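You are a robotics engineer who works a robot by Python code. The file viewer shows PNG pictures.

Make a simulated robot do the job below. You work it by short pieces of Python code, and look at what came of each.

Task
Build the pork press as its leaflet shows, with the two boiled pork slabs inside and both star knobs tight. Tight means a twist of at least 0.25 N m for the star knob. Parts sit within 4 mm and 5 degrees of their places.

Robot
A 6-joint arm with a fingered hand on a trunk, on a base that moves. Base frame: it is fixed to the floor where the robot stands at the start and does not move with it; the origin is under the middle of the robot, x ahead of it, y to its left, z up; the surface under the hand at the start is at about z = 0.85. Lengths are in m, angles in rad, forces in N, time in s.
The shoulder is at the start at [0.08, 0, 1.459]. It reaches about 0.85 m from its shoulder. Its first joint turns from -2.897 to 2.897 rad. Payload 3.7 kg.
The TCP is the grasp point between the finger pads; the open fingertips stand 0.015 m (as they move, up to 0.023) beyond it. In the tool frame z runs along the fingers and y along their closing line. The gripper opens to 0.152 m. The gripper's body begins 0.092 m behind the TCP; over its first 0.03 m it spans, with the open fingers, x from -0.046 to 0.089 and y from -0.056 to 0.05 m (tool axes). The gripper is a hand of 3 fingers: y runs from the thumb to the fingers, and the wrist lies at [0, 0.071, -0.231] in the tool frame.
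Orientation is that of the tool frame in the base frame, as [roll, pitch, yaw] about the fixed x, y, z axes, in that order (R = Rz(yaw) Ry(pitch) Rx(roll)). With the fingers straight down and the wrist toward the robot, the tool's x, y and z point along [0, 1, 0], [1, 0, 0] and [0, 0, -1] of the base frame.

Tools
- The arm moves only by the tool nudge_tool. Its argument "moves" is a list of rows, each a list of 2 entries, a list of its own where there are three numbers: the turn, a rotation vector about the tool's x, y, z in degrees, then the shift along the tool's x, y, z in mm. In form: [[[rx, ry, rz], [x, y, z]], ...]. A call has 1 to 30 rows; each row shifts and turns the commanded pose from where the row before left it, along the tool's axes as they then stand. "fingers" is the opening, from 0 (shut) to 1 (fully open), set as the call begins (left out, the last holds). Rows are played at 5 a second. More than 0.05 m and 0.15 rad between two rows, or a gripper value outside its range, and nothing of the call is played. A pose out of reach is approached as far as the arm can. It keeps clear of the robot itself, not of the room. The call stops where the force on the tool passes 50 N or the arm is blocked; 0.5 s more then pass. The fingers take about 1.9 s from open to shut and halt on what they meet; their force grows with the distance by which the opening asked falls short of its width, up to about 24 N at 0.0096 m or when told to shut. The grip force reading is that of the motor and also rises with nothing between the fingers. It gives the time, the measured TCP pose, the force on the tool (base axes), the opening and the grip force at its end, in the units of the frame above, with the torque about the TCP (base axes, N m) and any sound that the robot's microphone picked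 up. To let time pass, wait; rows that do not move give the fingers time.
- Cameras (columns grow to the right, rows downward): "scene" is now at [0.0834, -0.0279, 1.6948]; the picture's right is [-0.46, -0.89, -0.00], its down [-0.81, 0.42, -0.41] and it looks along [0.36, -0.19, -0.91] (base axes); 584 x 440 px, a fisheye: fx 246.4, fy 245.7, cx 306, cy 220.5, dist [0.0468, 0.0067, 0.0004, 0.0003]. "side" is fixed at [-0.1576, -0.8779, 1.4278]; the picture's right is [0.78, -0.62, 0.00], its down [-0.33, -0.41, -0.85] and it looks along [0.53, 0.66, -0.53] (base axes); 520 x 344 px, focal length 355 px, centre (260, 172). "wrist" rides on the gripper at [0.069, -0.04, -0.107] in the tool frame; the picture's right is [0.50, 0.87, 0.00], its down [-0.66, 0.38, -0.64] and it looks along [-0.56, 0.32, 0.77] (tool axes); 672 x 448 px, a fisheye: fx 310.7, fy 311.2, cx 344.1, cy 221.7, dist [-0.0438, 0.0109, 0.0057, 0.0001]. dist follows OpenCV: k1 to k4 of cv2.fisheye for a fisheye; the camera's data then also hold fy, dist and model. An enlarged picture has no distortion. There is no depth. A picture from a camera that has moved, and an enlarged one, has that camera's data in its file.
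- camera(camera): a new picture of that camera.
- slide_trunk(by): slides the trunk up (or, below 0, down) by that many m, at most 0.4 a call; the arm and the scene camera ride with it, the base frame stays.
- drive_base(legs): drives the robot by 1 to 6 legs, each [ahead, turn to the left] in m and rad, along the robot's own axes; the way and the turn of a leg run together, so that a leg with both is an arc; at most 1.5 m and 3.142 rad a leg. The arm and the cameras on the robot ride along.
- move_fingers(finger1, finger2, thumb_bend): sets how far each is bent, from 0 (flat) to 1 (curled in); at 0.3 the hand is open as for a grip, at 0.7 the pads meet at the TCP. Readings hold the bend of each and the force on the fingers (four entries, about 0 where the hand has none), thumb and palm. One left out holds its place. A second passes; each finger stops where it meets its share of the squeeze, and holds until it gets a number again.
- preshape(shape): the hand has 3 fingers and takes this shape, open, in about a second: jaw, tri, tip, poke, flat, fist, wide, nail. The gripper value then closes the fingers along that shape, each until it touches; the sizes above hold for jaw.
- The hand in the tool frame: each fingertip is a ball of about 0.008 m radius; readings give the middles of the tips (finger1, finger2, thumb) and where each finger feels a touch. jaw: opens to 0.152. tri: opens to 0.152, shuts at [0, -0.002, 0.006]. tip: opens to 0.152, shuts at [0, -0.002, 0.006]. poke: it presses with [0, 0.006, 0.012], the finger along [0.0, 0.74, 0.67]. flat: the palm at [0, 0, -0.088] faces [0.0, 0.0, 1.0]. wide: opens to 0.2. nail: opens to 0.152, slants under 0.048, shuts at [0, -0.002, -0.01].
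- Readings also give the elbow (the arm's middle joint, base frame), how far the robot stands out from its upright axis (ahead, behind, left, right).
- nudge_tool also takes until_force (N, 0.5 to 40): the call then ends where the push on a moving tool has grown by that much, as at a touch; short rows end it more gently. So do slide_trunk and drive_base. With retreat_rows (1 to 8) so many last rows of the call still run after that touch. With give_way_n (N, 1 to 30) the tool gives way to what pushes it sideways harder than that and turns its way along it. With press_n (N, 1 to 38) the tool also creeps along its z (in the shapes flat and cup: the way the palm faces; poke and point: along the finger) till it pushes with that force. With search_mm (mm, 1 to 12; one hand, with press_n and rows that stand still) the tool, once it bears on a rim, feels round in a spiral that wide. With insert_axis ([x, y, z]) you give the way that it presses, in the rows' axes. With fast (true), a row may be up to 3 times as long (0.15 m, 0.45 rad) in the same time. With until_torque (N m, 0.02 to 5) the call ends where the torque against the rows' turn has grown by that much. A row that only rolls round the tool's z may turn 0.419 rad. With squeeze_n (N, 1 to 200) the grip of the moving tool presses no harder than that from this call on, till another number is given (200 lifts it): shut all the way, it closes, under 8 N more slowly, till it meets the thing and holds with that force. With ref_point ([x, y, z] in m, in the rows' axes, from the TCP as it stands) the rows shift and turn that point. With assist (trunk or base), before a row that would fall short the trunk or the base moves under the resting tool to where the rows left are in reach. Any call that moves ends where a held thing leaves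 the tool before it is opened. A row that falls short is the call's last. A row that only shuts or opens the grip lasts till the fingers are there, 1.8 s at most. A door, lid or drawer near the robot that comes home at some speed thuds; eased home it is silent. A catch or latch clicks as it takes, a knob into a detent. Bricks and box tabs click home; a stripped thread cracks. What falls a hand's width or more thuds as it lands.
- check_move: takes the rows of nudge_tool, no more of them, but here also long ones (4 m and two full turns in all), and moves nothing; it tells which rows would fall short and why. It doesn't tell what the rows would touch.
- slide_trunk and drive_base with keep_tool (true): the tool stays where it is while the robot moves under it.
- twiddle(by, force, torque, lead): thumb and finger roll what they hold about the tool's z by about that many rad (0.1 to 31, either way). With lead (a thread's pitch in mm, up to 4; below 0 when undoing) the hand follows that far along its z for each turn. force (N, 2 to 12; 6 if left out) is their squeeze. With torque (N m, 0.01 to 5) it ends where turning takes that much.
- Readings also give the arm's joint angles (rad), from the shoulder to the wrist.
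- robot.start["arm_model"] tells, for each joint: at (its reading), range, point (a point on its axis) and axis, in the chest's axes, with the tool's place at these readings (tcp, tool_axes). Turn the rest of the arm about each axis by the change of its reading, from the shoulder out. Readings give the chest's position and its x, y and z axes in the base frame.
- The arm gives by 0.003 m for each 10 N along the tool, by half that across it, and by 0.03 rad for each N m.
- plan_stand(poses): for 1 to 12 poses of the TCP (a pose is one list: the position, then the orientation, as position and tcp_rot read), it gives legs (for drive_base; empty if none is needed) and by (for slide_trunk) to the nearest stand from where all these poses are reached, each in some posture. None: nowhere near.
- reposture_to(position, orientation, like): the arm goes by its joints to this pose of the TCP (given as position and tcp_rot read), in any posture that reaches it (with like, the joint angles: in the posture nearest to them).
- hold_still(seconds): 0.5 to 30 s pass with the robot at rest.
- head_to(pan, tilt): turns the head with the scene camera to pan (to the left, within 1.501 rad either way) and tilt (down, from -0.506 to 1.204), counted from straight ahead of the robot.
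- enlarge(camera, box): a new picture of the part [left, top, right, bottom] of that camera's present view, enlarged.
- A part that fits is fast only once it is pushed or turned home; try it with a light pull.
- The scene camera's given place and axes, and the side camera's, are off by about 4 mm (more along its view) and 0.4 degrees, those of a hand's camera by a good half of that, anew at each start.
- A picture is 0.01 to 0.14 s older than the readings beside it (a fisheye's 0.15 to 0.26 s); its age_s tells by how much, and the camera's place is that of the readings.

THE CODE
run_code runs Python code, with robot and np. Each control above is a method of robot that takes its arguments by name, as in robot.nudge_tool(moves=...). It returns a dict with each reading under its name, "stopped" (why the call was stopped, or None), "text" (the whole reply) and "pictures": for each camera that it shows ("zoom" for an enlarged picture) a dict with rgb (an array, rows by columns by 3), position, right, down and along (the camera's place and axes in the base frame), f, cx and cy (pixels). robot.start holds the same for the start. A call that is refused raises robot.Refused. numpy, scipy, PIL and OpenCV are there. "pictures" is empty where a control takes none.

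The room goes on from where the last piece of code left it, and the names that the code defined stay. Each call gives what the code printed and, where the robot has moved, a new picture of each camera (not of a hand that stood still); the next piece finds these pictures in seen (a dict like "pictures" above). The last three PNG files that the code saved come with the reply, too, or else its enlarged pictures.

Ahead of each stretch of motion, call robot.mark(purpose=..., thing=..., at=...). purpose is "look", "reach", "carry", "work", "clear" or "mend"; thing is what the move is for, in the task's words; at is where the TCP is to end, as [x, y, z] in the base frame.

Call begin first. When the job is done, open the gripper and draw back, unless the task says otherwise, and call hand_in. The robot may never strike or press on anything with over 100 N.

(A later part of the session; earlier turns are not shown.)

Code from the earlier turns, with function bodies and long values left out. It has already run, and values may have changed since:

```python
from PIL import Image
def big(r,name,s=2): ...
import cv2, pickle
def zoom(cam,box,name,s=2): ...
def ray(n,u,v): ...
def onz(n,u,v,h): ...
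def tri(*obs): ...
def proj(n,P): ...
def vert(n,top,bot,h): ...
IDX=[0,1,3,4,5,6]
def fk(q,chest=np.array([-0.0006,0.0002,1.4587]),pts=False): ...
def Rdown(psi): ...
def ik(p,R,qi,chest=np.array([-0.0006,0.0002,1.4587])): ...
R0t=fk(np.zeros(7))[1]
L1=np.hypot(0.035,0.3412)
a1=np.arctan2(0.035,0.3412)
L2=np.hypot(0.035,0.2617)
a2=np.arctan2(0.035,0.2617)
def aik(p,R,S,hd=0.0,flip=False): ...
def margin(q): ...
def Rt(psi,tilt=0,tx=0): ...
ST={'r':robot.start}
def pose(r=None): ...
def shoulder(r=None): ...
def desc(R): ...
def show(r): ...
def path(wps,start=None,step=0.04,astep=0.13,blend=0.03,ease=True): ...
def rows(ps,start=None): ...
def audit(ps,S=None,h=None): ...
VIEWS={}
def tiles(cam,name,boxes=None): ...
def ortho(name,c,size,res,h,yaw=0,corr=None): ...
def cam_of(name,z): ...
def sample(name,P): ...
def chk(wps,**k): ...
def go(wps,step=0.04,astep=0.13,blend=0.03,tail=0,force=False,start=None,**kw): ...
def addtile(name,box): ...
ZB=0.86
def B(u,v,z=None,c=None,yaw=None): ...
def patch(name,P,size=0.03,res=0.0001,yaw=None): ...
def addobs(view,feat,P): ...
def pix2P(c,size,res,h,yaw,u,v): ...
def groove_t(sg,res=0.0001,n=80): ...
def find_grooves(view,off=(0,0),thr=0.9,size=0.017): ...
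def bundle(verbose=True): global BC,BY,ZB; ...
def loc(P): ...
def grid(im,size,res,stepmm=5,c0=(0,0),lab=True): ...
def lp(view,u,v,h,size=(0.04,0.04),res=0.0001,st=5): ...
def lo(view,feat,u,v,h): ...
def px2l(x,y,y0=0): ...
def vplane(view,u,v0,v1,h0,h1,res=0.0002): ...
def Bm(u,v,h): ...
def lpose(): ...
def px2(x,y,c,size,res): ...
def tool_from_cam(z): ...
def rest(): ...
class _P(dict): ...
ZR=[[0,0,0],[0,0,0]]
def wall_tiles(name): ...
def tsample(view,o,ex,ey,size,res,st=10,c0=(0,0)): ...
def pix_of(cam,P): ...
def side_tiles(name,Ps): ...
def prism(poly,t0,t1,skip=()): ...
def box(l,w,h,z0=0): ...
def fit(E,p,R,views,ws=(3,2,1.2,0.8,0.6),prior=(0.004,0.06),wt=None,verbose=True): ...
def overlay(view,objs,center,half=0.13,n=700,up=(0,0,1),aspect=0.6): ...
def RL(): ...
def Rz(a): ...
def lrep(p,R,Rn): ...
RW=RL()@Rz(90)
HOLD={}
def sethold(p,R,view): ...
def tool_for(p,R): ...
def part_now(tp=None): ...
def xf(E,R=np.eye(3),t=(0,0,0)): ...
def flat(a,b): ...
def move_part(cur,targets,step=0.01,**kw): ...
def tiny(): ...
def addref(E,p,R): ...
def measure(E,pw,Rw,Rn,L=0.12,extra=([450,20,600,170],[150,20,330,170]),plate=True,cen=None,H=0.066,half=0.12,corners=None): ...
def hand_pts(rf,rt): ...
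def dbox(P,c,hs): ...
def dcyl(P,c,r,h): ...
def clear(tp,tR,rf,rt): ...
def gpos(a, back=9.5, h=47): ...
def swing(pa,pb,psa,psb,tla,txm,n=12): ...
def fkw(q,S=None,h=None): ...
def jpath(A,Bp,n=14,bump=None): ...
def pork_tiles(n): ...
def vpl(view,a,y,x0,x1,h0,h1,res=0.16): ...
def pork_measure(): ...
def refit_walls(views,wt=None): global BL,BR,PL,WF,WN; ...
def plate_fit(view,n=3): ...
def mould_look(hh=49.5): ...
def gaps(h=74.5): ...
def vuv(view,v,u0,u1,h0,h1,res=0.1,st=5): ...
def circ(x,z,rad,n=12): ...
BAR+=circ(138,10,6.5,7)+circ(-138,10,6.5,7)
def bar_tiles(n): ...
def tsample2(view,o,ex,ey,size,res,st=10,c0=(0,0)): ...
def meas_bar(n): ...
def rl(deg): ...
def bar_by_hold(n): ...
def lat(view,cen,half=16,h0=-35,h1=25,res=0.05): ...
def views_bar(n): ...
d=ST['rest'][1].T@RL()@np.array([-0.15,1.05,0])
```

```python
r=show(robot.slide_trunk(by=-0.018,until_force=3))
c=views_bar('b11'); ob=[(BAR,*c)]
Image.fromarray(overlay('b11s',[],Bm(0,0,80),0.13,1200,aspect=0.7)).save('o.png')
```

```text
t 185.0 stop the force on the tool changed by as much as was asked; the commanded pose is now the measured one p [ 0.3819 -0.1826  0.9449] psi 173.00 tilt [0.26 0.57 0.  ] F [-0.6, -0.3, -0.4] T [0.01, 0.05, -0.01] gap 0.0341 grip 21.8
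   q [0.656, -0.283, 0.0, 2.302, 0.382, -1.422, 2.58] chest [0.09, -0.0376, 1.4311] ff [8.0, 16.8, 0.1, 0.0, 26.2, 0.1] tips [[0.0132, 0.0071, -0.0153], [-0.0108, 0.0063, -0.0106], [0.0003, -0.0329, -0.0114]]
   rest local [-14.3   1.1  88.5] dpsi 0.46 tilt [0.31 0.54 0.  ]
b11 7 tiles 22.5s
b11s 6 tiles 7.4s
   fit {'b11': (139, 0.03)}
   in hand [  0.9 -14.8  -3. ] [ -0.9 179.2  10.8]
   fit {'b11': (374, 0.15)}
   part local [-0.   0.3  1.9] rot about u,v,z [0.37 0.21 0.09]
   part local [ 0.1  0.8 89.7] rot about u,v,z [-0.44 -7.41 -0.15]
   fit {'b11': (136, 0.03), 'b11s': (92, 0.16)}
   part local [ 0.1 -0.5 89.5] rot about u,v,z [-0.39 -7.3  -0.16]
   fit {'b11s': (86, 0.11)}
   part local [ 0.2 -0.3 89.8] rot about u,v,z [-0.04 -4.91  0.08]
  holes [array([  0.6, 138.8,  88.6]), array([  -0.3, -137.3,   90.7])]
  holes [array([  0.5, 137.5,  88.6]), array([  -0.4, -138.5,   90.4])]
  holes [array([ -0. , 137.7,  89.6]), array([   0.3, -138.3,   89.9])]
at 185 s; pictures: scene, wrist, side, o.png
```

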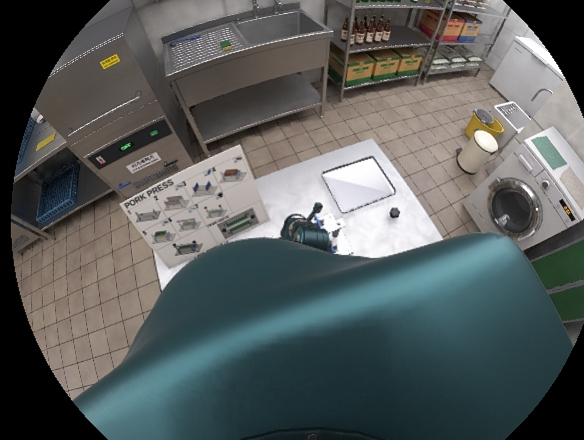

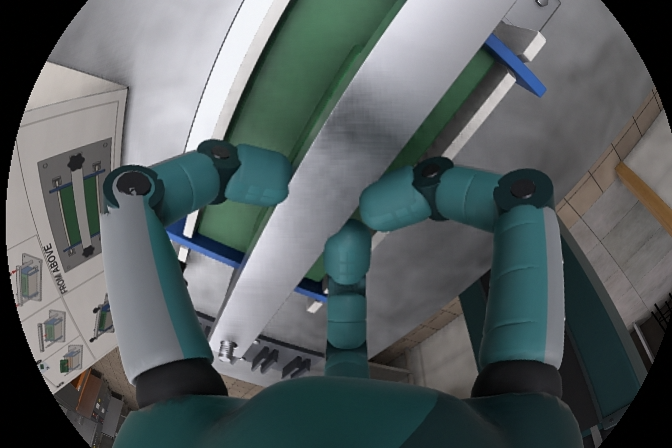

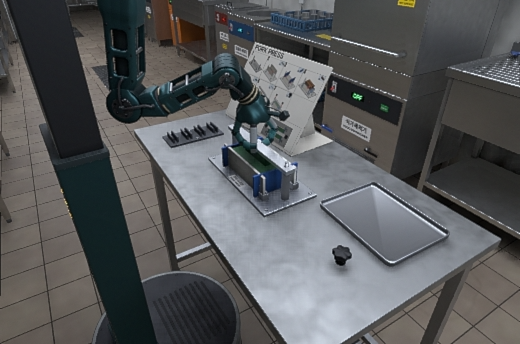

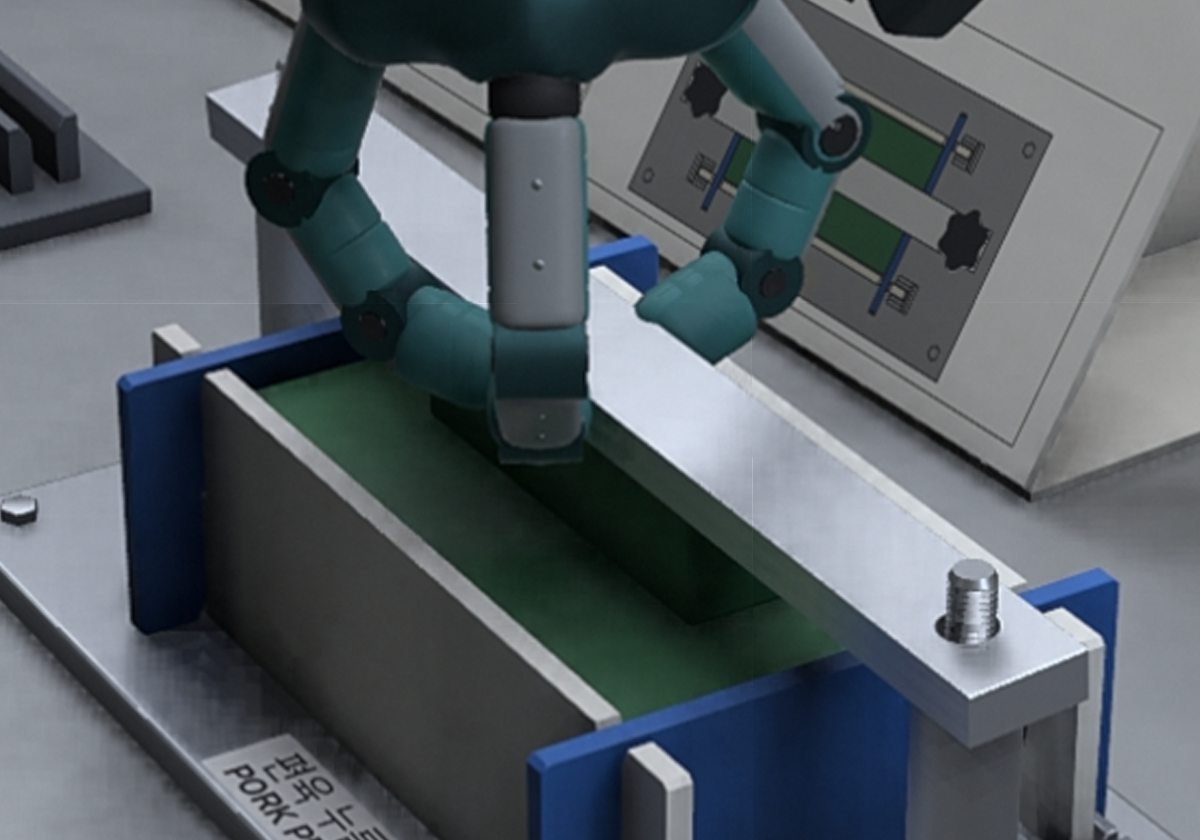

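```python
S,hd=shoulder(); print(S,hd)
def prange(p,S,hd,mm=0.06):
    az=np.degrees(np.arctan2(p[1]-S[1],p[0]-S[0])); out=[]; prev=None; cur=[]
    for rel in np.arange(-180,181,3):
        q=aik(p,Rt(az+180+rel),S,hd); ok=q is not None and margin(q)>mm and q[1]>-0.42 and q[3]<2.5
        if ok and (prev is None or np.abs(q-prev).max()<0.5): cur.append(rel)
        else:
            if cur: out.append((int(cur[0]),int(cur[-1])))
            cur=[rel] if ok else []
        prev=q if ok else None
    if cur: out.append((int(cur[0]),int(cur[-1])))
    return out
for sg in (-1,1):
    p=Bm(0,sg*138,128); print('post',sg,p.round(3),'r',np.hypot(*(p-S)[:2]).round(3),'az',np.degrees(np.arctan2(p[1]-S[1],p[0]-S[0])).round(0))
for z in (1.476,1.43,1.35,1.25):
    for r_ in (0.22,0.28,0.33,0.38,0.43,0.48,0.53,0.58,0.63):
        print(z,r_,prange(np.array([r_,0,ZB+0.128]),np.array([0,0,z]),0))
print(R0t.round(3))
```

```text
[ 0.1697 -0.0445  1.4311] -0.086
post -1 [ 0.378 -0.323  0.986] r 0.348 az -53.0
post 1 [ 0.413 -0.049  0.986] r 0.244 az -1.0
1.476 0.22 [(-75, -9), (9, 75)]
1.476 0.28 [(-78, -12), (12, 78)]
1.476 0.33 [(-81, -12), (12, 81)]
1.476 0.38 [(-87, -12), (12, 87)]
1.476 0.43 [(-96, -12), (12, 96)]
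1.476 0.48 [(-114, -12), (12, 114)]
1.476 0.53 [(-96, -12), (12, 96)]
1.476 0.58 [(-57, -9), (9, 57)]
1.476 0.63 []
1.43 0.22 [(-60, -30), (30, 60)]
1.43 0.28 [(-63, -12), (12, 63)]
1.43 0.33 [(-69, -12), (12, 69)]
1.43 0.38 [(-75, -12), (12, 75)]
1.43 0.43 [(-84, -12), (12, 84)]
1.43 0.48 [(-96, -12), (12, 96)]
1.43 0.53 [(-114, -12), (12, 114)]
1.43 0.58 [(-72, -12), (12, 72)]
1.43 0.63 [(-21, -9), (9, 21)]
1.35 0.22 []
1.35 0.28 []
1.35 0.33 [(-33, -18), (18, 33)]
1.35 0.38 [(-48, -18), (18, 48)]
1.35 0.43 [(-60, -15), (15, 60)]
1.35 0.48 [(-72, -15), (15, 72)]
1.35 0.53 [(-90, -15), (15, 90)]
1.35 0.58 [(-93, -12), (12, 93)]
1.35 0.63 [(-51, -12), (12, 51)]
1.25 0.22 []
1.25 0.28 []
1.25 0.33 []
1.25 0.38 []
1.25 0.43 []
1.25 0.48 [(-30, -18), (18, 33)]
1.25 0.53 [(-63, -18), (18, 63)]
1.25 0.58 [(-90, -15), (15, 90)]
1.25 0.63 [(-63, -12), (12, 63)]
[[ 0.     0.766  0.643]
 [ 1.     0.    -0.   ]
 [-0.     0.643 -0.766]]
at 185 s; pictures: none, as the robot has not moved
```

```python
tiles('side','kR',[[315,235,375,275],[300,225,386,282]])
ims=[lp(v,-20,-388,24,size=(0.07,0.07),res=0.00014) for v in ('kR','b1')]
print([ (k,VIEWS[k]['cam'],len(VIEWS[k]['tiles'])) for k in VIEWS])
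Image.fromarray(np.hstack(ims+[lat('kR',Bm(-20,-388,10),half=35,h0=-35,h1=35,res=0.14)])).save('o.png')
```

```text
kR 2 tiles 2.3s
[('w0', 'wrist', 17), ('s0', 'side', 20), ('w1', 'wrist', 15), ('w2', 'wrist', 15), ('h2', 'scene', 7), ('w3', 'wrist', 18), ('h3', 'scene', 5), ('w4', 'wrist', 15), ('g1', 'wrist', 6), ('gs1', 'side', 1), ('g2', 'wrist', 8), ('gs2', 'side', 2), ('g3', 'wrist', 6), ('g', 'wrist', 7), ('gs', 'side', 2), ('sw', 'side', 4), ('stud', 'wrist', 1), ('w5', 'wrist', 8), ('w6', 'wrist', 15), ('gb', 'side', 4), ('b1', 'wrist', 8), ('b2', 'wrist', 7), ('b3', 'wrist', 7), ('b4', 'wrist', 7), ('b4s', 'side', 3), ('b5', 'wrist', 9), ('b5s', 'side', 6), ('b6', 'wrist', 9), ('b6s', 'side', 6), ('b7', 'wrist', 9), ('b7s', 'side', 6), ('b8', 'wrist', 9), ('b8s', 'side', 6), ('b9', 'wrist', 9), ('b9s', 'side', 6), ('b10', 'wrist', 9), ('b10s', 'side', 6), ('b11', 'wrist', 9), ('b11s', 'side', 6), ('kR', 'side', 2)]
ex local [ 0.64 -0.76  0.  ]
at 185 s; pictures: o.png
```

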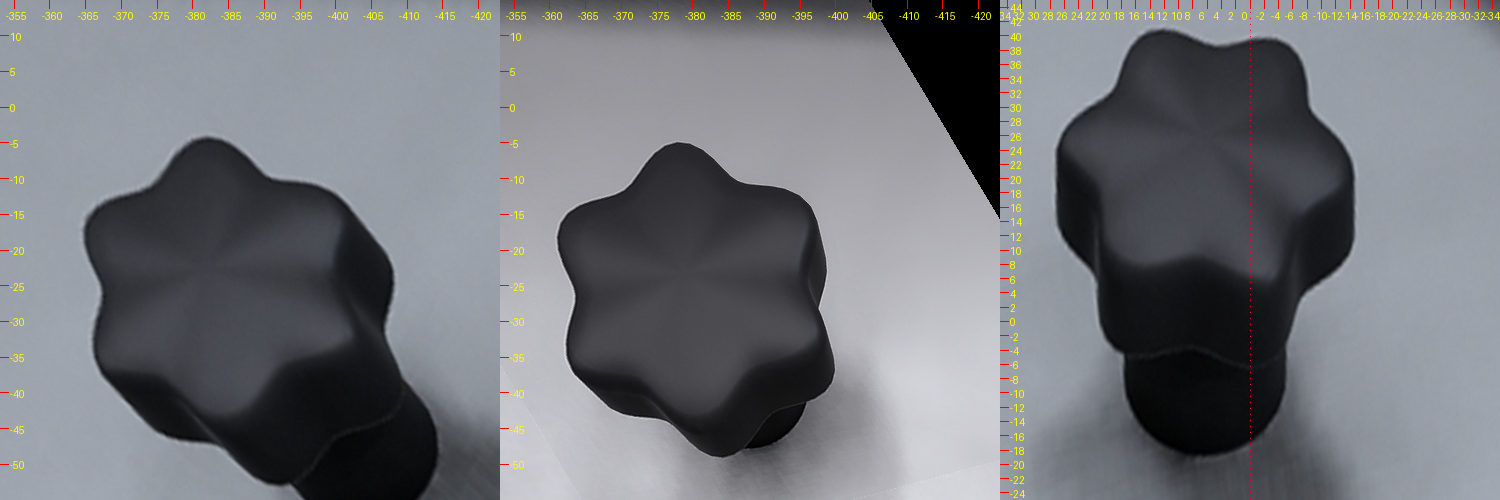

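```python
for z in (1.476,1.46):
  for h in (142,130):
    print(z,h,[(r_,[x for x in prange(np.array([r_,0,ZB+h/1000]),np.array([0,0,z]),0,0.04) if x[1]>0]) for r_ in (0.46,0.48,0.49,0.5,0.51,0.52,0.53)])
for rel in range(10,150,10):
    q=aik(np.array([0.5,0,ZB+0.136]),Rt(180+rel),np.array([0,0,1.476]),0); print(rel,None if q is None else q[IDX].round(2))
print(L1,L2,a1,a2)
```

```text
1.476 142 [(0.46, [(12, 102)]), (0.48, [(9, 108)]), (0.49, [(9, 117)]), (0.5, [(9, 132)]), (0.51, [(9, 123)]), (0.52, [(9, 111)]), (0.53, [(9, 102)])]
1.476 130 [(0.46, [(9, 105)]), (0.48, [(9, 117)]), (0.49, [(9, 138)]), (0.5, [(9, 126)]), (0.51, [(9, 117)]), (0.52, [(9, 108)]), (0.53, [(9, 99)])]
1.46 142 [(0.46, [(12, 96)]), (0.48, [(12, 102)]), (0.49, [(12, 108)]), (0.5, [(12, 114)]), (0.51, [(9, 129)]), (0.52, [(9, 120)]), (0.53, [(9, 108)])]
1.46 130 [(0.46, [(12, 99)]), (0.48, [(12, 108)]), (0.49, [(9, 114)]), (0.5, [(9, 135)]), (0.51, [(9, 123)]), (0.52, [(9, 114)]), (0.53, [(9, 105)])]
10 [ 0.03  0.42  1.46  0.14 -1.19  2.93]
20 [ 0.06  0.43  1.44  0.27 -1.23  2.73]
30 [ 0.08  0.45  1.41  0.39 -1.28  2.54]
40 [ 0.1   0.47  1.37  0.49 -1.34  2.35]
50 [ 0.12  0.5   1.31  0.58 -1.42  2.18]
60 [ 0.13  0.54  1.25  0.64 -1.5   2.01]
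70 [ 0.14  0.58  1.17  0.68 -1.58  1.85]
80 [ 0.14  0.63  1.09  0.7  -1.66  1.69]
90 [ 0.14  0.68  1.    0.7  -1.74  1.53]
100 [ 0.14  0.73  0.89  0.68 -1.81  1.36]
110 [ 0.13  0.79  0.78  0.64 -1.86  1.19]
120 [ 0.11  0.86  0.64  0.58 -1.9   1.01]
130 [ 0.1   0.94  0.46  0.49 -1.9   0.81]
140 None
0.34299043718447897 0.2640300929818417 0.10222159153438752 0.13295198278208872
at 185 s; pictures: none, as the robot has not moved
```

```python
robot.mark(purpose='clear',thing='bar',at=Bm(-14,0,140).tolist())
r=show(robot.nudge_tool(moves=[ZR],fingers=0.40))
tp,tR=rest()
KR=np.array([-23.5,-379.0]); psiK=146.7
wp=[(Bm(-14,-2,125),tR),(Bm(-16,-60,152),Rt(170)),(Bm(-21,-260,140),Rt(155)),(Bm(*KR,80),Rt(psiK))]
audit(path(wp,start=(tp,tR)))
robot.mark(purpose='reach',thing='star knob',at=Bm(*KR,24).tolist())
r=go(wp,start=(tp,tR),step=0.036,blend=0.025)
r=show(robot.preshape(shape='tip'))
rest()
```

```text
t 186.8 stop None p [ 0.3815 -0.1825  0.9448] psi 172.94 tilt [0.44 0.52 0.  ] F [0.2, -0.2, -0.2] T [0.0, -0.01, -0.01] gap 0.0616 grip 0.0
   q [0.656, -0.283, 0.0, 2.3, 0.382, -1.421, 2.578] chest [0.0896, -0.0377, 1.4319] ff [0.0, 0.0, 0.0, 0.1, 0.0, 0.0] tips [[0.0332, 0.0188, -0.0011], [-0.0332, 0.0182, -0.0012], [-0.0004, -0.0388, -0.0006]]
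   rest local [-15.4   1.   88. ] dpsi 0.35 tilt [0.34 0.46 0.  ]
[ 0.381 -0.185  0.965] 173 [ 0.66 -0.25  2.36  0.38 -1.5   2.61] 0.21
[ 0.378 -0.207  0.991] 172 [ 0.74 -0.17  2.4   0.42 -1.64  2.61] 0.17
[ 0.373 -0.242  1.005] 170 [ 0.86 -0.08  2.37  0.47 -1.73  2.58] 0.20
[ 0.367 -0.28   1.007] 167 [ 0.96  0.    2.29  0.5  -1.75  2.55] 0.26
[ 0.361 -0.319  1.005] 164 [ 1.04  0.08  2.19  0.51 -1.74  2.52] 0.27
[ 0.355 -0.358  1.003] 161 [ 1.1   0.15  2.08  0.51 -1.71  2.49] 0.30
[ 0.349 -0.397  1.   ] 158 [ 1.15  0.23  1.96  0.51 -1.67  2.47] 0.34
[ 0.343 -0.436  0.995] 155 [ 1.19  0.31  1.82  0.5  -1.62  2.45] 0.39
[ 0.337 -0.472  0.982] 153 [ 1.23  0.38  1.65  0.5  -1.53  2.41] 0.48
[ 0.332 -0.507  0.964] 150 [ 1.25  0.45  1.46  0.5  -1.41  2.37] 0.59
[ 0.327 -0.542  0.946] 148 [ 1.28  0.54  1.23  0.5  -1.29  2.32] 0.68
[ 0.324 -0.559  0.938] 147 [ 1.29  0.6   1.1   0.51 -1.21  2.29] 0.71
t 190.1 stop None p [ 0.3224 -0.5611  0.9366] psi 146.59 tilt [0.15 0.11 0.  ] F [-0.6, -0.3, -0.2] T [0.0, 0.01, -0.02] gap 0.061 grip 0.1
   q [1.29, 0.606, 0.0, 1.087, 0.511, -1.206, 2.285] chest [0.0896, -0.0379, 1.4319] ff [0.1, 0.0, 0.0, 0.1, 0.0, 0.0] tips [[0.0332, 0.0188, -0.0011], [-0.0332, 0.0182, -0.0012], [-0.0004, -0.0388, -0.0006]]
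   err mm [-1.7 -1.9 -0.9] deg [-0.18 -0.06 -0.11] rows 14
t 191.0 stop None p [ 0.3228 -0.5607  0.9365] psi 146.59 tilt [0.15 0.17 0.  ] F [-0.1, -0.1, -0.1] T [-0.02, -0.03, 0.01] gap 0.1419 grip 0.2
   q [1.29, 0.602, 0.0, 1.093, 0.511, -1.206, 2.285] chest [0.0896, -0.0379, 1.4319] ff [0.0, 0.0, 0.0, 0.1, 0.1, 0.1] tips [[0.0713, 0.0411, 0.0073], [-0.0721, 0.0422, 0.0075], [0.0, -0.0804, 0.0072]]
   rest local [ -23.8 -380.7   80.5] dpsi -25.93 tilt [0.11 0.16 0.  ]
at 191 s; pictures: scene, wrist, side
```

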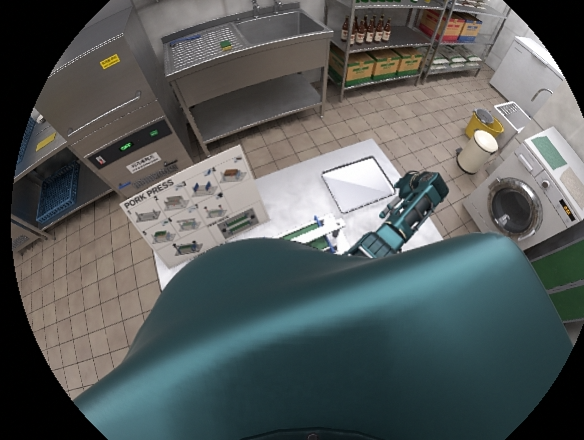

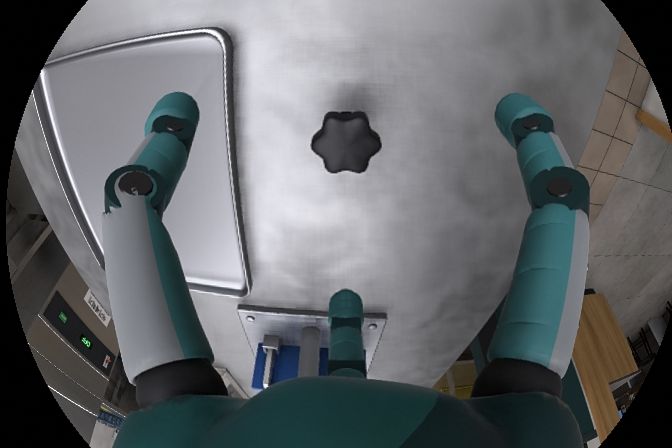

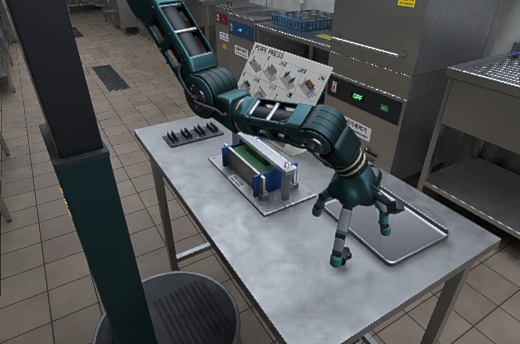

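```python
tiles('wrist','k1',[[295,95,400,195]])
side_tiles('ps',[Bm(u,v,h) for u in (-70,70) for v in (-175,175) for h in (0,135)])
s=(Bm(0,0,88),RW)
for i in range(2): s=fit(BAR,*s,['ps'],ws=(2,1.2,0.8,0.6),prior=(0.0007,0.05))
lrep(*s,RW)
def starpts(r0=18.7,am=2.2,ph=0,n=120):
    t=np.linspace(0,2*np.pi,n,endpoint=False); r=r0+am*np.cos(6*t); return np.stack([r*np.cos(t+np.radians(ph)),r*np.sin(t+np.radians(ph))],1)
ims=[lp(v,-23.5,-379,22,size=(0.07,0.07),res=0.00014) for v in ('k1','b1')]
Image.fromarray(np.hstack(ims)).save('a.png')
Image.fromarray(overlay('ps',[],Bm(0,0,70),0.15,1300,aspect=0.75)).save('o.png')
print(loc(cam_of('k1',VIEWS['k1']['tiles'][0])[0]),loc(cam_of('b1',VIEWS['b1']['tiles'][0])[0]))
```

```text
k1 1 tiles 2.4s
ps 6 tiles 4.3s
   fit {'ps': (98, 0.04)}
   fit {'ps': (99, 0.03)}
   part local [ 0.7 -0.2 88.5] rot about u,v,z [-0.4  -1.34 -0.36]
[ -16.3699 -457.2199  187.0831] [ -84.3785 -413.1603  117.6019]
at 191 s; pictures: a.png, o.png
```

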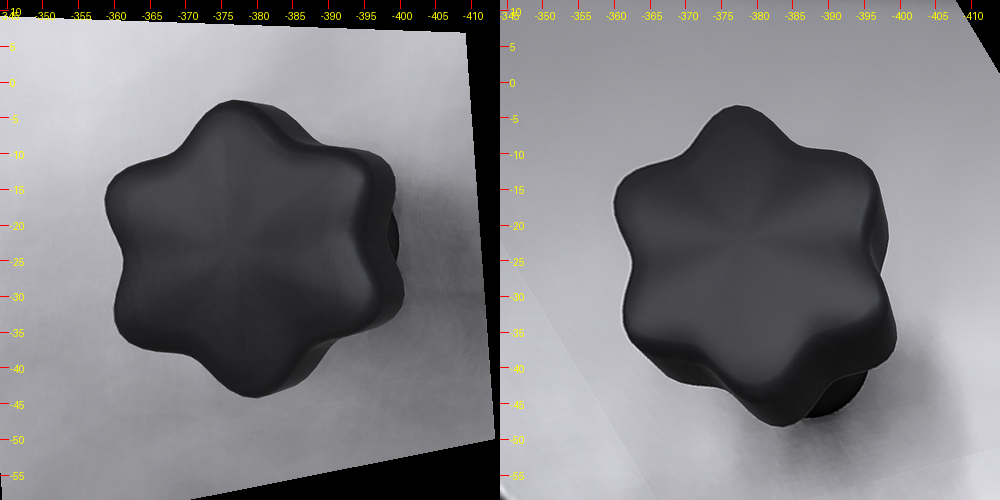

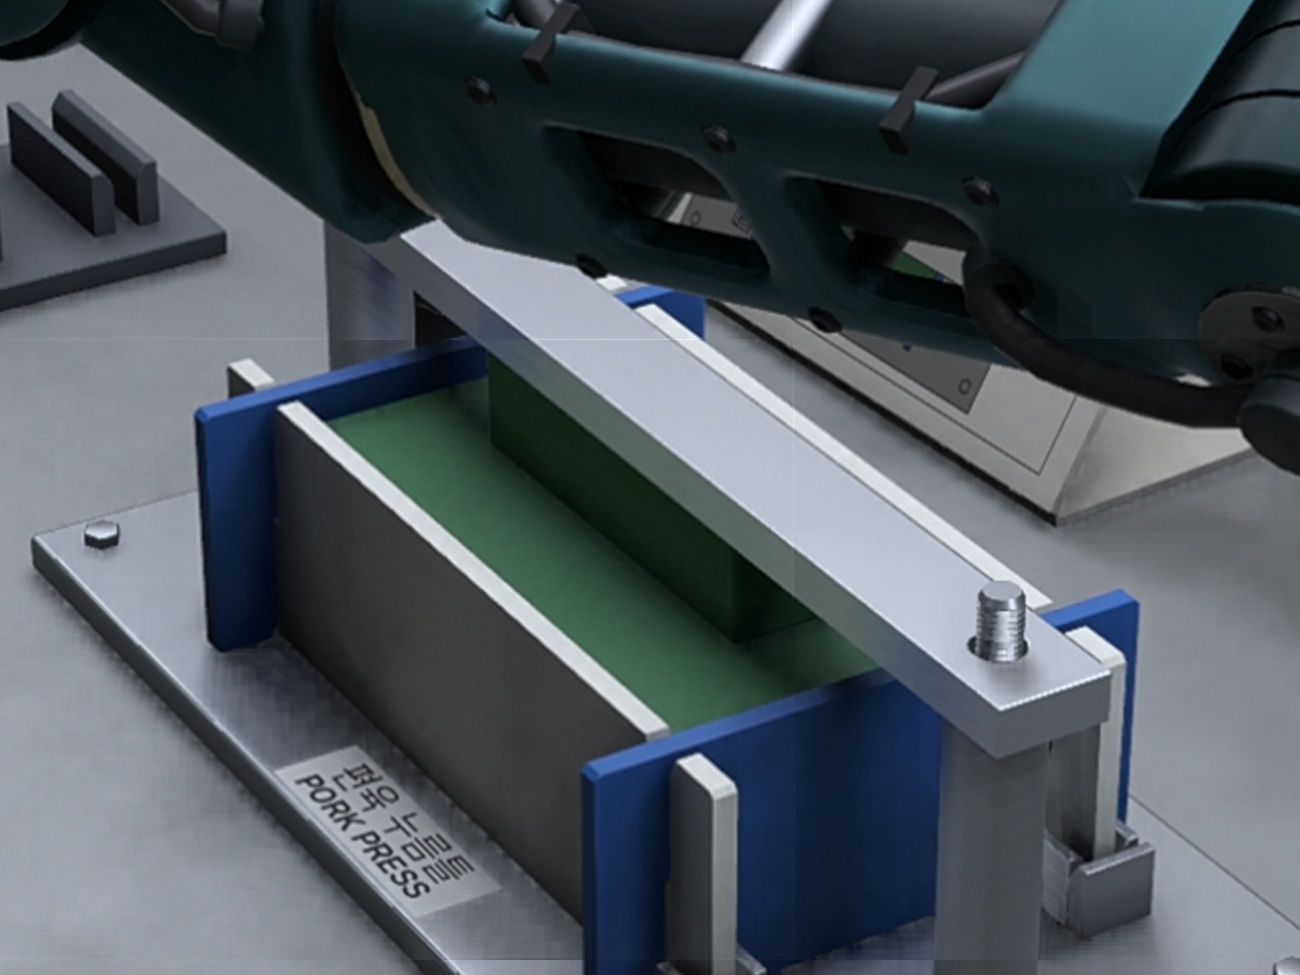

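```python
KR=np.array([-23.4,-377.9])
r=go([(Bm(*KR,55),Rt(146.6)),(Bm(*KR,25),Rt(146.6))],start=ST['rest'],step=0.009,blend=0.005,fingers=0.40)
rest(); tiles('wrist','k2',[[260,90,435,290]])
a=tsample('k2',[0,0,2],[1,0,0],[0,1,0],(90,90),0.12,5)
tiles('side','k2s',[[305,225,385,278]])
Image.fromarray(np.hstack([a,lat('k2s',Bm(-23,-381,10),half=45,h0=-30,h1=60,res=0.12)])).save('o.png')
```

```text
t 193.2 stop None p [ 0.3247 -0.5557  0.8799] psi 146.64 tilt [0.15 0.17 0.  ] F [0.2, 0.1, 1.1] T [0.02, 0.0, -0.01] gap 0.0617 grip 0.1
   q [1.288, 0.614, 0.0, 0.857, 0.567, -1.012, 2.157] chest [0.0896, -0.0379, 1.4319] ff [0.0, 0.0, 0.1, 0.0, 0.0, 0.1] tips [[0.0313, 0.0179, 0.005], [-0.0312, 0.0177, 0.0067], [0.0006, -0.04, 0.0061]]
   err mm [ 0.3  2.4 -2.6] deg [-0.23 -0.03  0.04] rows 8
   rest local [ -23.9 -375.4   24.2] dpsi -25.99 tilt [-0.04  0.02 -0.  ]
k2 1 tiles 2.1s
k2s 1 tiles 1.0s
ex local [ 0.65 -0.76  0.  ]
at 193 s; pictures: scene, wrist, side, o.png
```

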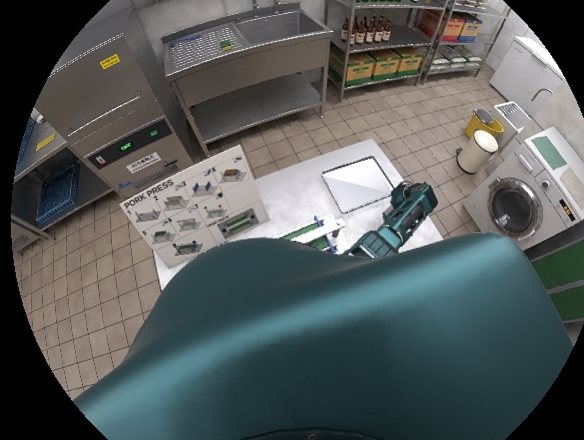

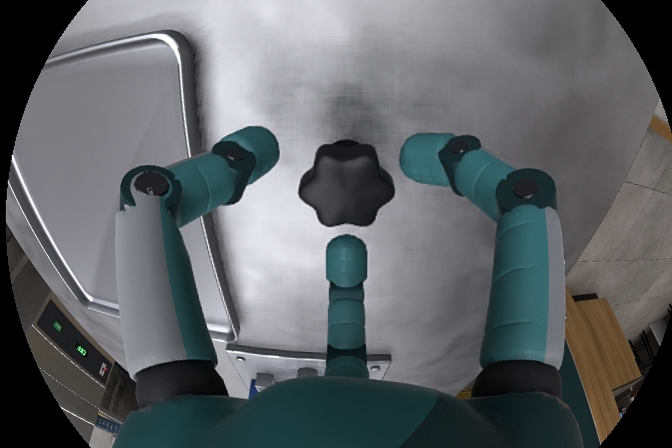

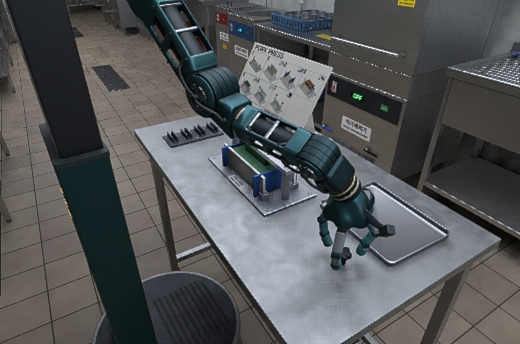

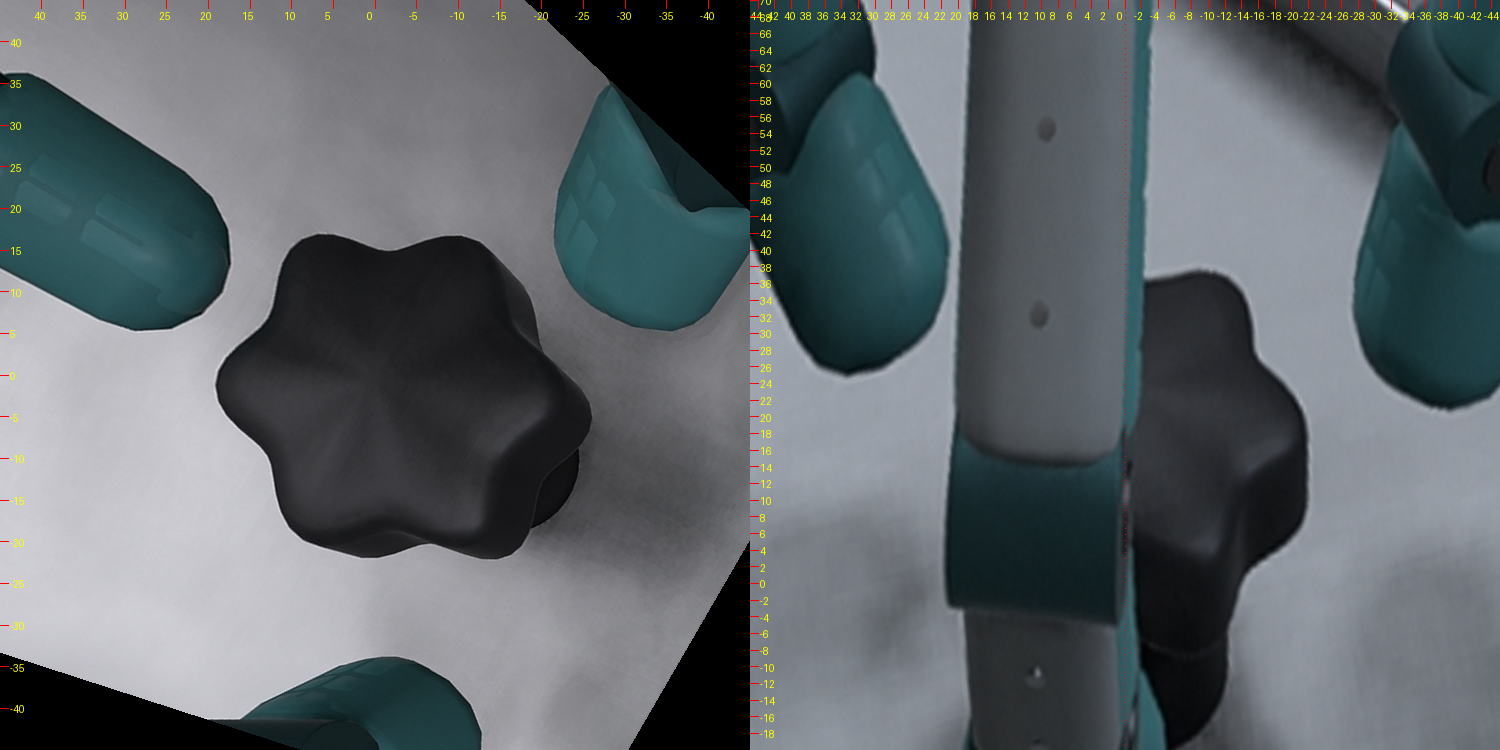

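```python
r=show(robot.nudge_tool(moves=[[[0,0,0],[0.75,-0.5,0]]]*2+[ZR]*2,fingers=0,squeeze_n=6))
r=show(robot.nudge_tool(moves=[ZR]*2,fingers=0,squeeze_n=16))
rest(); tiles('wrist','k3',[[260,90,435,290]])
a=tsample('k3',[0,0,2],[1,0,0],[0,1,0],(90,90),0.12,5)
tiles('side','k3s',[[305,225,385,278]])
Image.fromarray(np.hstack([a,lat('k3s',Bm(-23,-381,10),half=45,h0=-30,h1=60,res=0.12)])).save('o.png')
```

```text
t 195.1 stop None p [ 0.3259 -0.5588  0.8804] psi 146.59 tilt [0.15 0.17 0.  ] F [-0.2, 0.1, -0.1] T [0.02, 0.02, -0.01] gap 0.0367 grip 3.8
   q [1.286, 0.627, 0.0, 0.836, 0.569, -1.004, 2.154] chest [0.0897, -0.0381, 1.4319] ff [4.5, 3.4, 0.1, 0.0, 4.5, 0.0] tips [[0.0244, 0.0142, 0.0067], [-0.0216, 0.0132, 0.0058], [-0.0007, -0.027, 0.0054]]
t 196.0 stop None p [ 0.3258 -0.5583  0.8801] psi 146.59 tilt [0.15 0.17 0.  ] F [0.0, 0.6, 0.1] T [0.0, 0.0, 0.01] gap 0.0367 grip 11.2
   q [1.286, 0.625, 0.0, 0.836, 0.571, -1.004, 2.154] chest [0.0896, -0.038, 1.4319] ff [10.2, 8.4, 0.1, 0.0, 10.2, 0.2] tips [[0.0244, 0.0142, 0.0067], [-0.0208, 0.0115, 0.0066], [-0.0008, -0.0262, 0.0064]]
   rest local [ -21.2 -379.1   25.6] dpsi -26.04 tilt [0.1 0.1 0. ]
k3 1 tiles 2.0s
k3s 1 tiles 1.1s
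ex local [ 0.65 -0.76  0.  ]
at 196 s; pictures: scene, wrist, side, o.png
```

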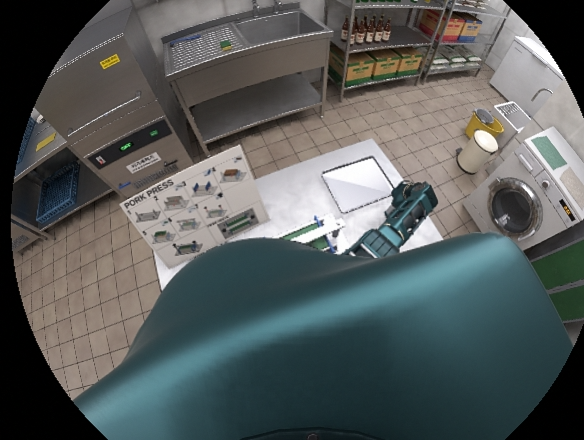

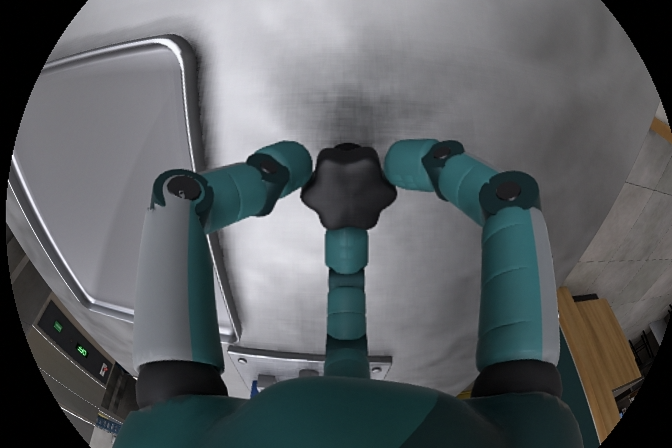

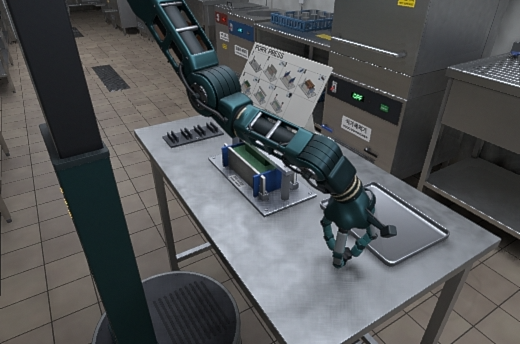

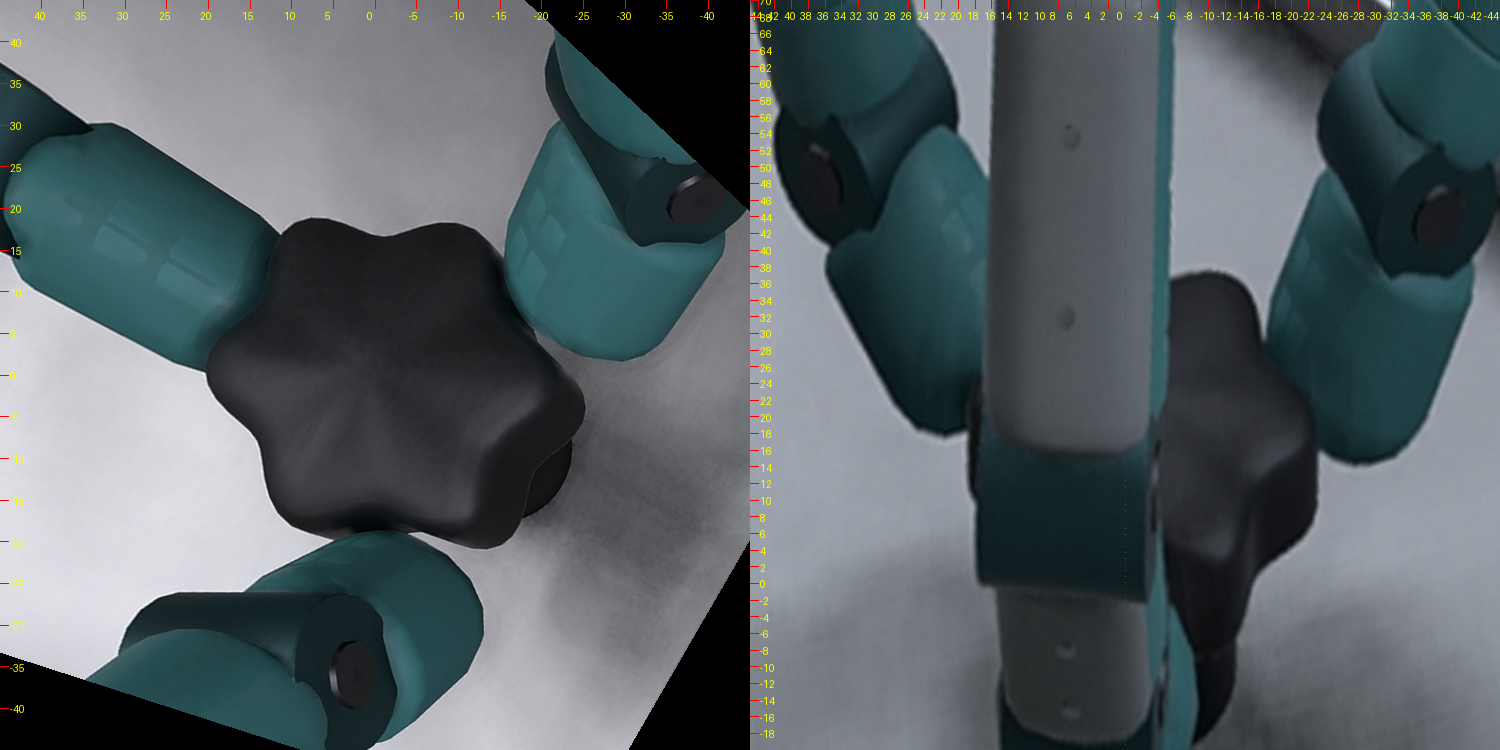

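```python
tiles('wrist','fl',[[480,0,672,200],[480,200,672,448],[400,250,600,448]])
X,Y=np.meshgrid(np.arange(1.2,-1.2,-0.003),np.arange(0.6,-1.5,-0.003))
P=np.stack([Y,X,X*0],-1); im=sample('fl',P).copy()
for cx,cy,col in ((0.089,-0.035,(255,0,0)),(-0.09,-0.02,(0,255,0))):
    cv2.circle(im,(int((1.2-cy)/0.003),int((0.6-cx)/0.003)),int(0.27/0.003),col,1)
Image.fromarray(im).save('o.png')
z=zoom('wrist',[440,0,672,448],'a',2)
```

```text
fl 3 tiles 7.4s
a (672, 672, 3) 156.7 335.8 335.8
at 196 s; pictures: o.png, a.png
```

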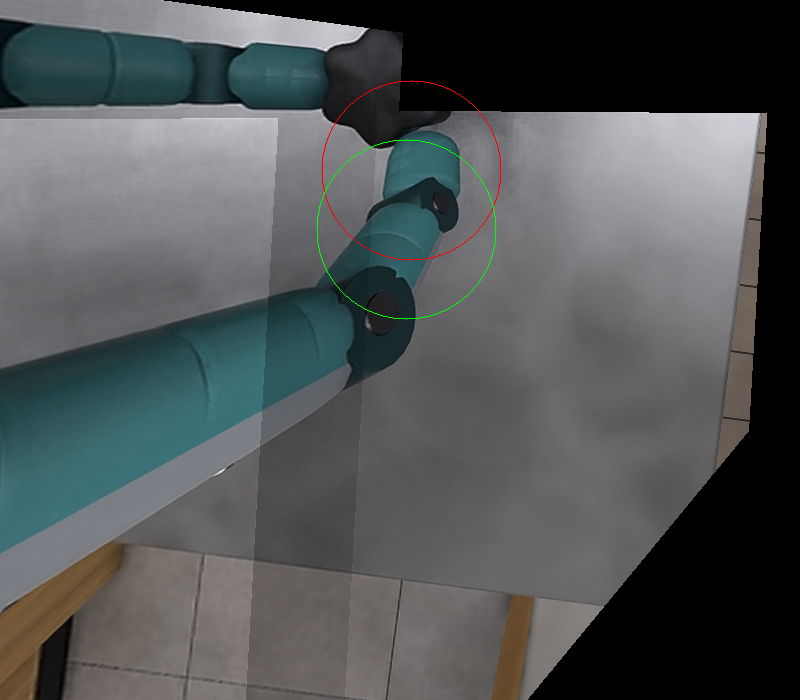

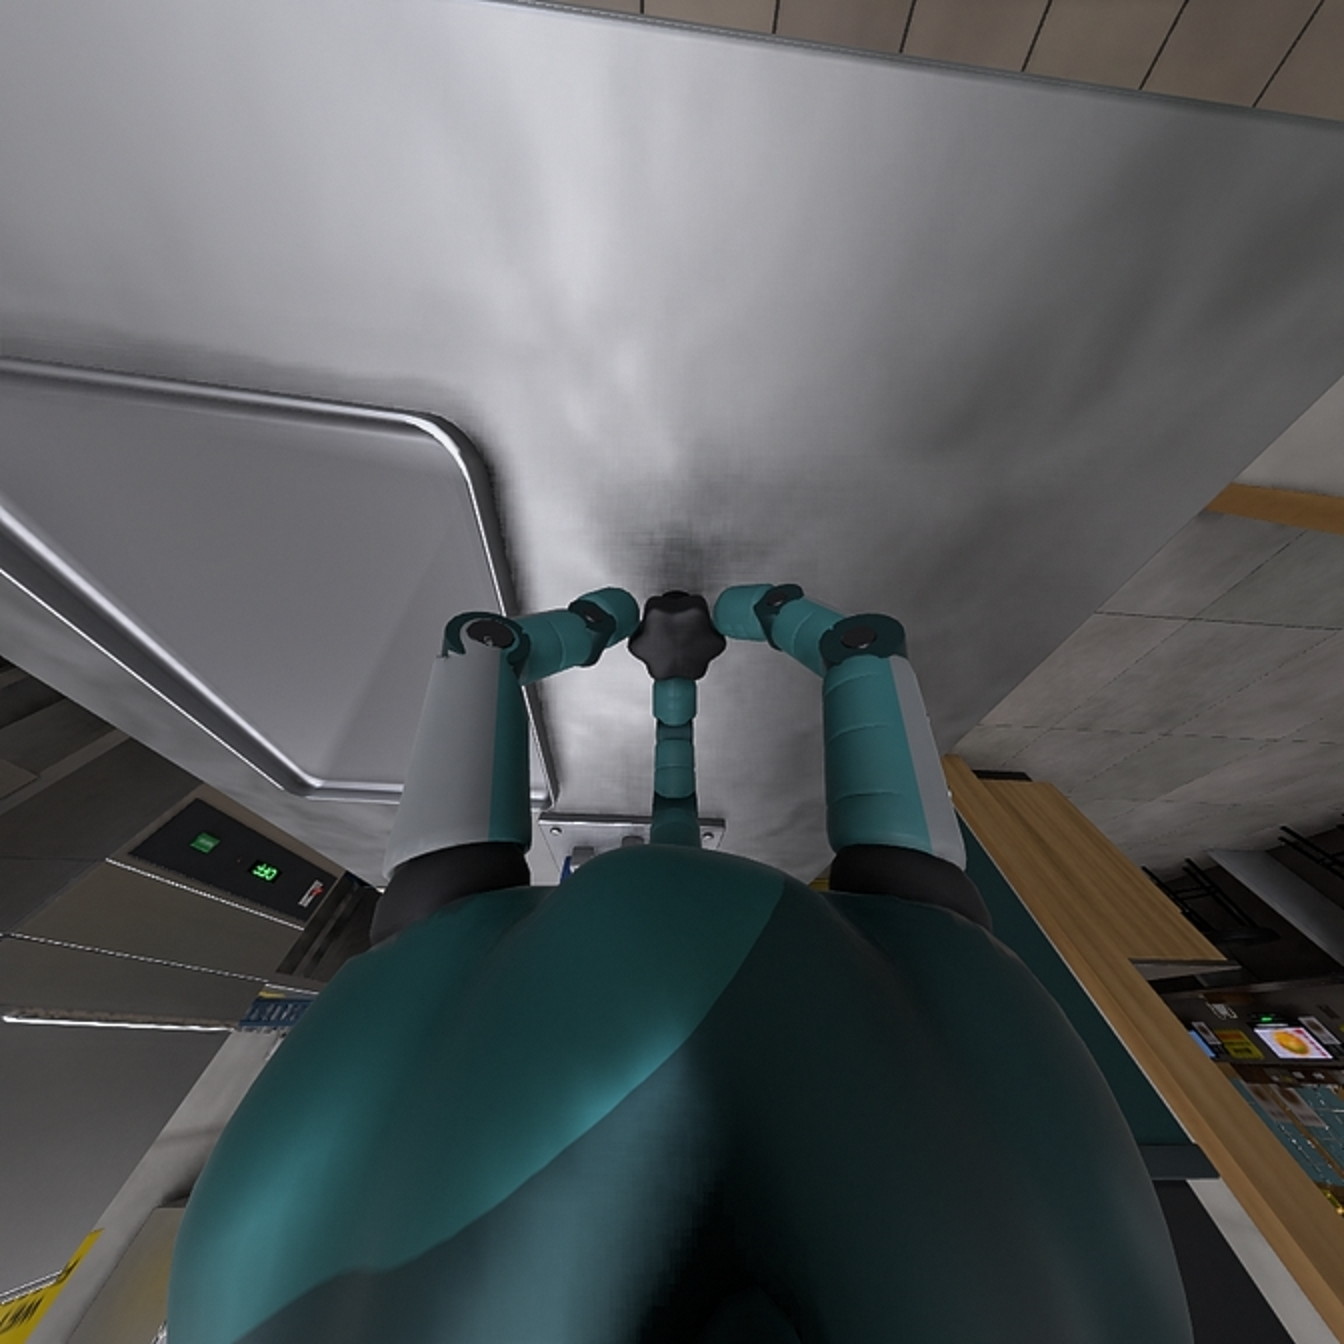

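```python
X,Y=np.meshgrid(np.arange(1.2,-1.2,-0.005),np.arange(0.6,-1.5,-0.005)); P=np.stack([Y,X,X*0],-1); ims=[]
for v in ('b1','b5','w0','w1','w2','w6'):
    im=sample(v,P).copy()
    for cx,cy,col in ((0.089,-0.035,(255,0,0)),(-0.09,-0.02,(0,255,0))):
        cv2.circle(im,(int((1.2-cy)/0.005),int((0.6-cx)/0.005)),int(0.27/0.005),col,1)
    ims.append(im)
Image.fromarray(np.vstack([np.hstack(ims[:3]),np.hstack(ims[3:])])).save('o.png')
```

```text
at 196 s; pictures: o.png
```

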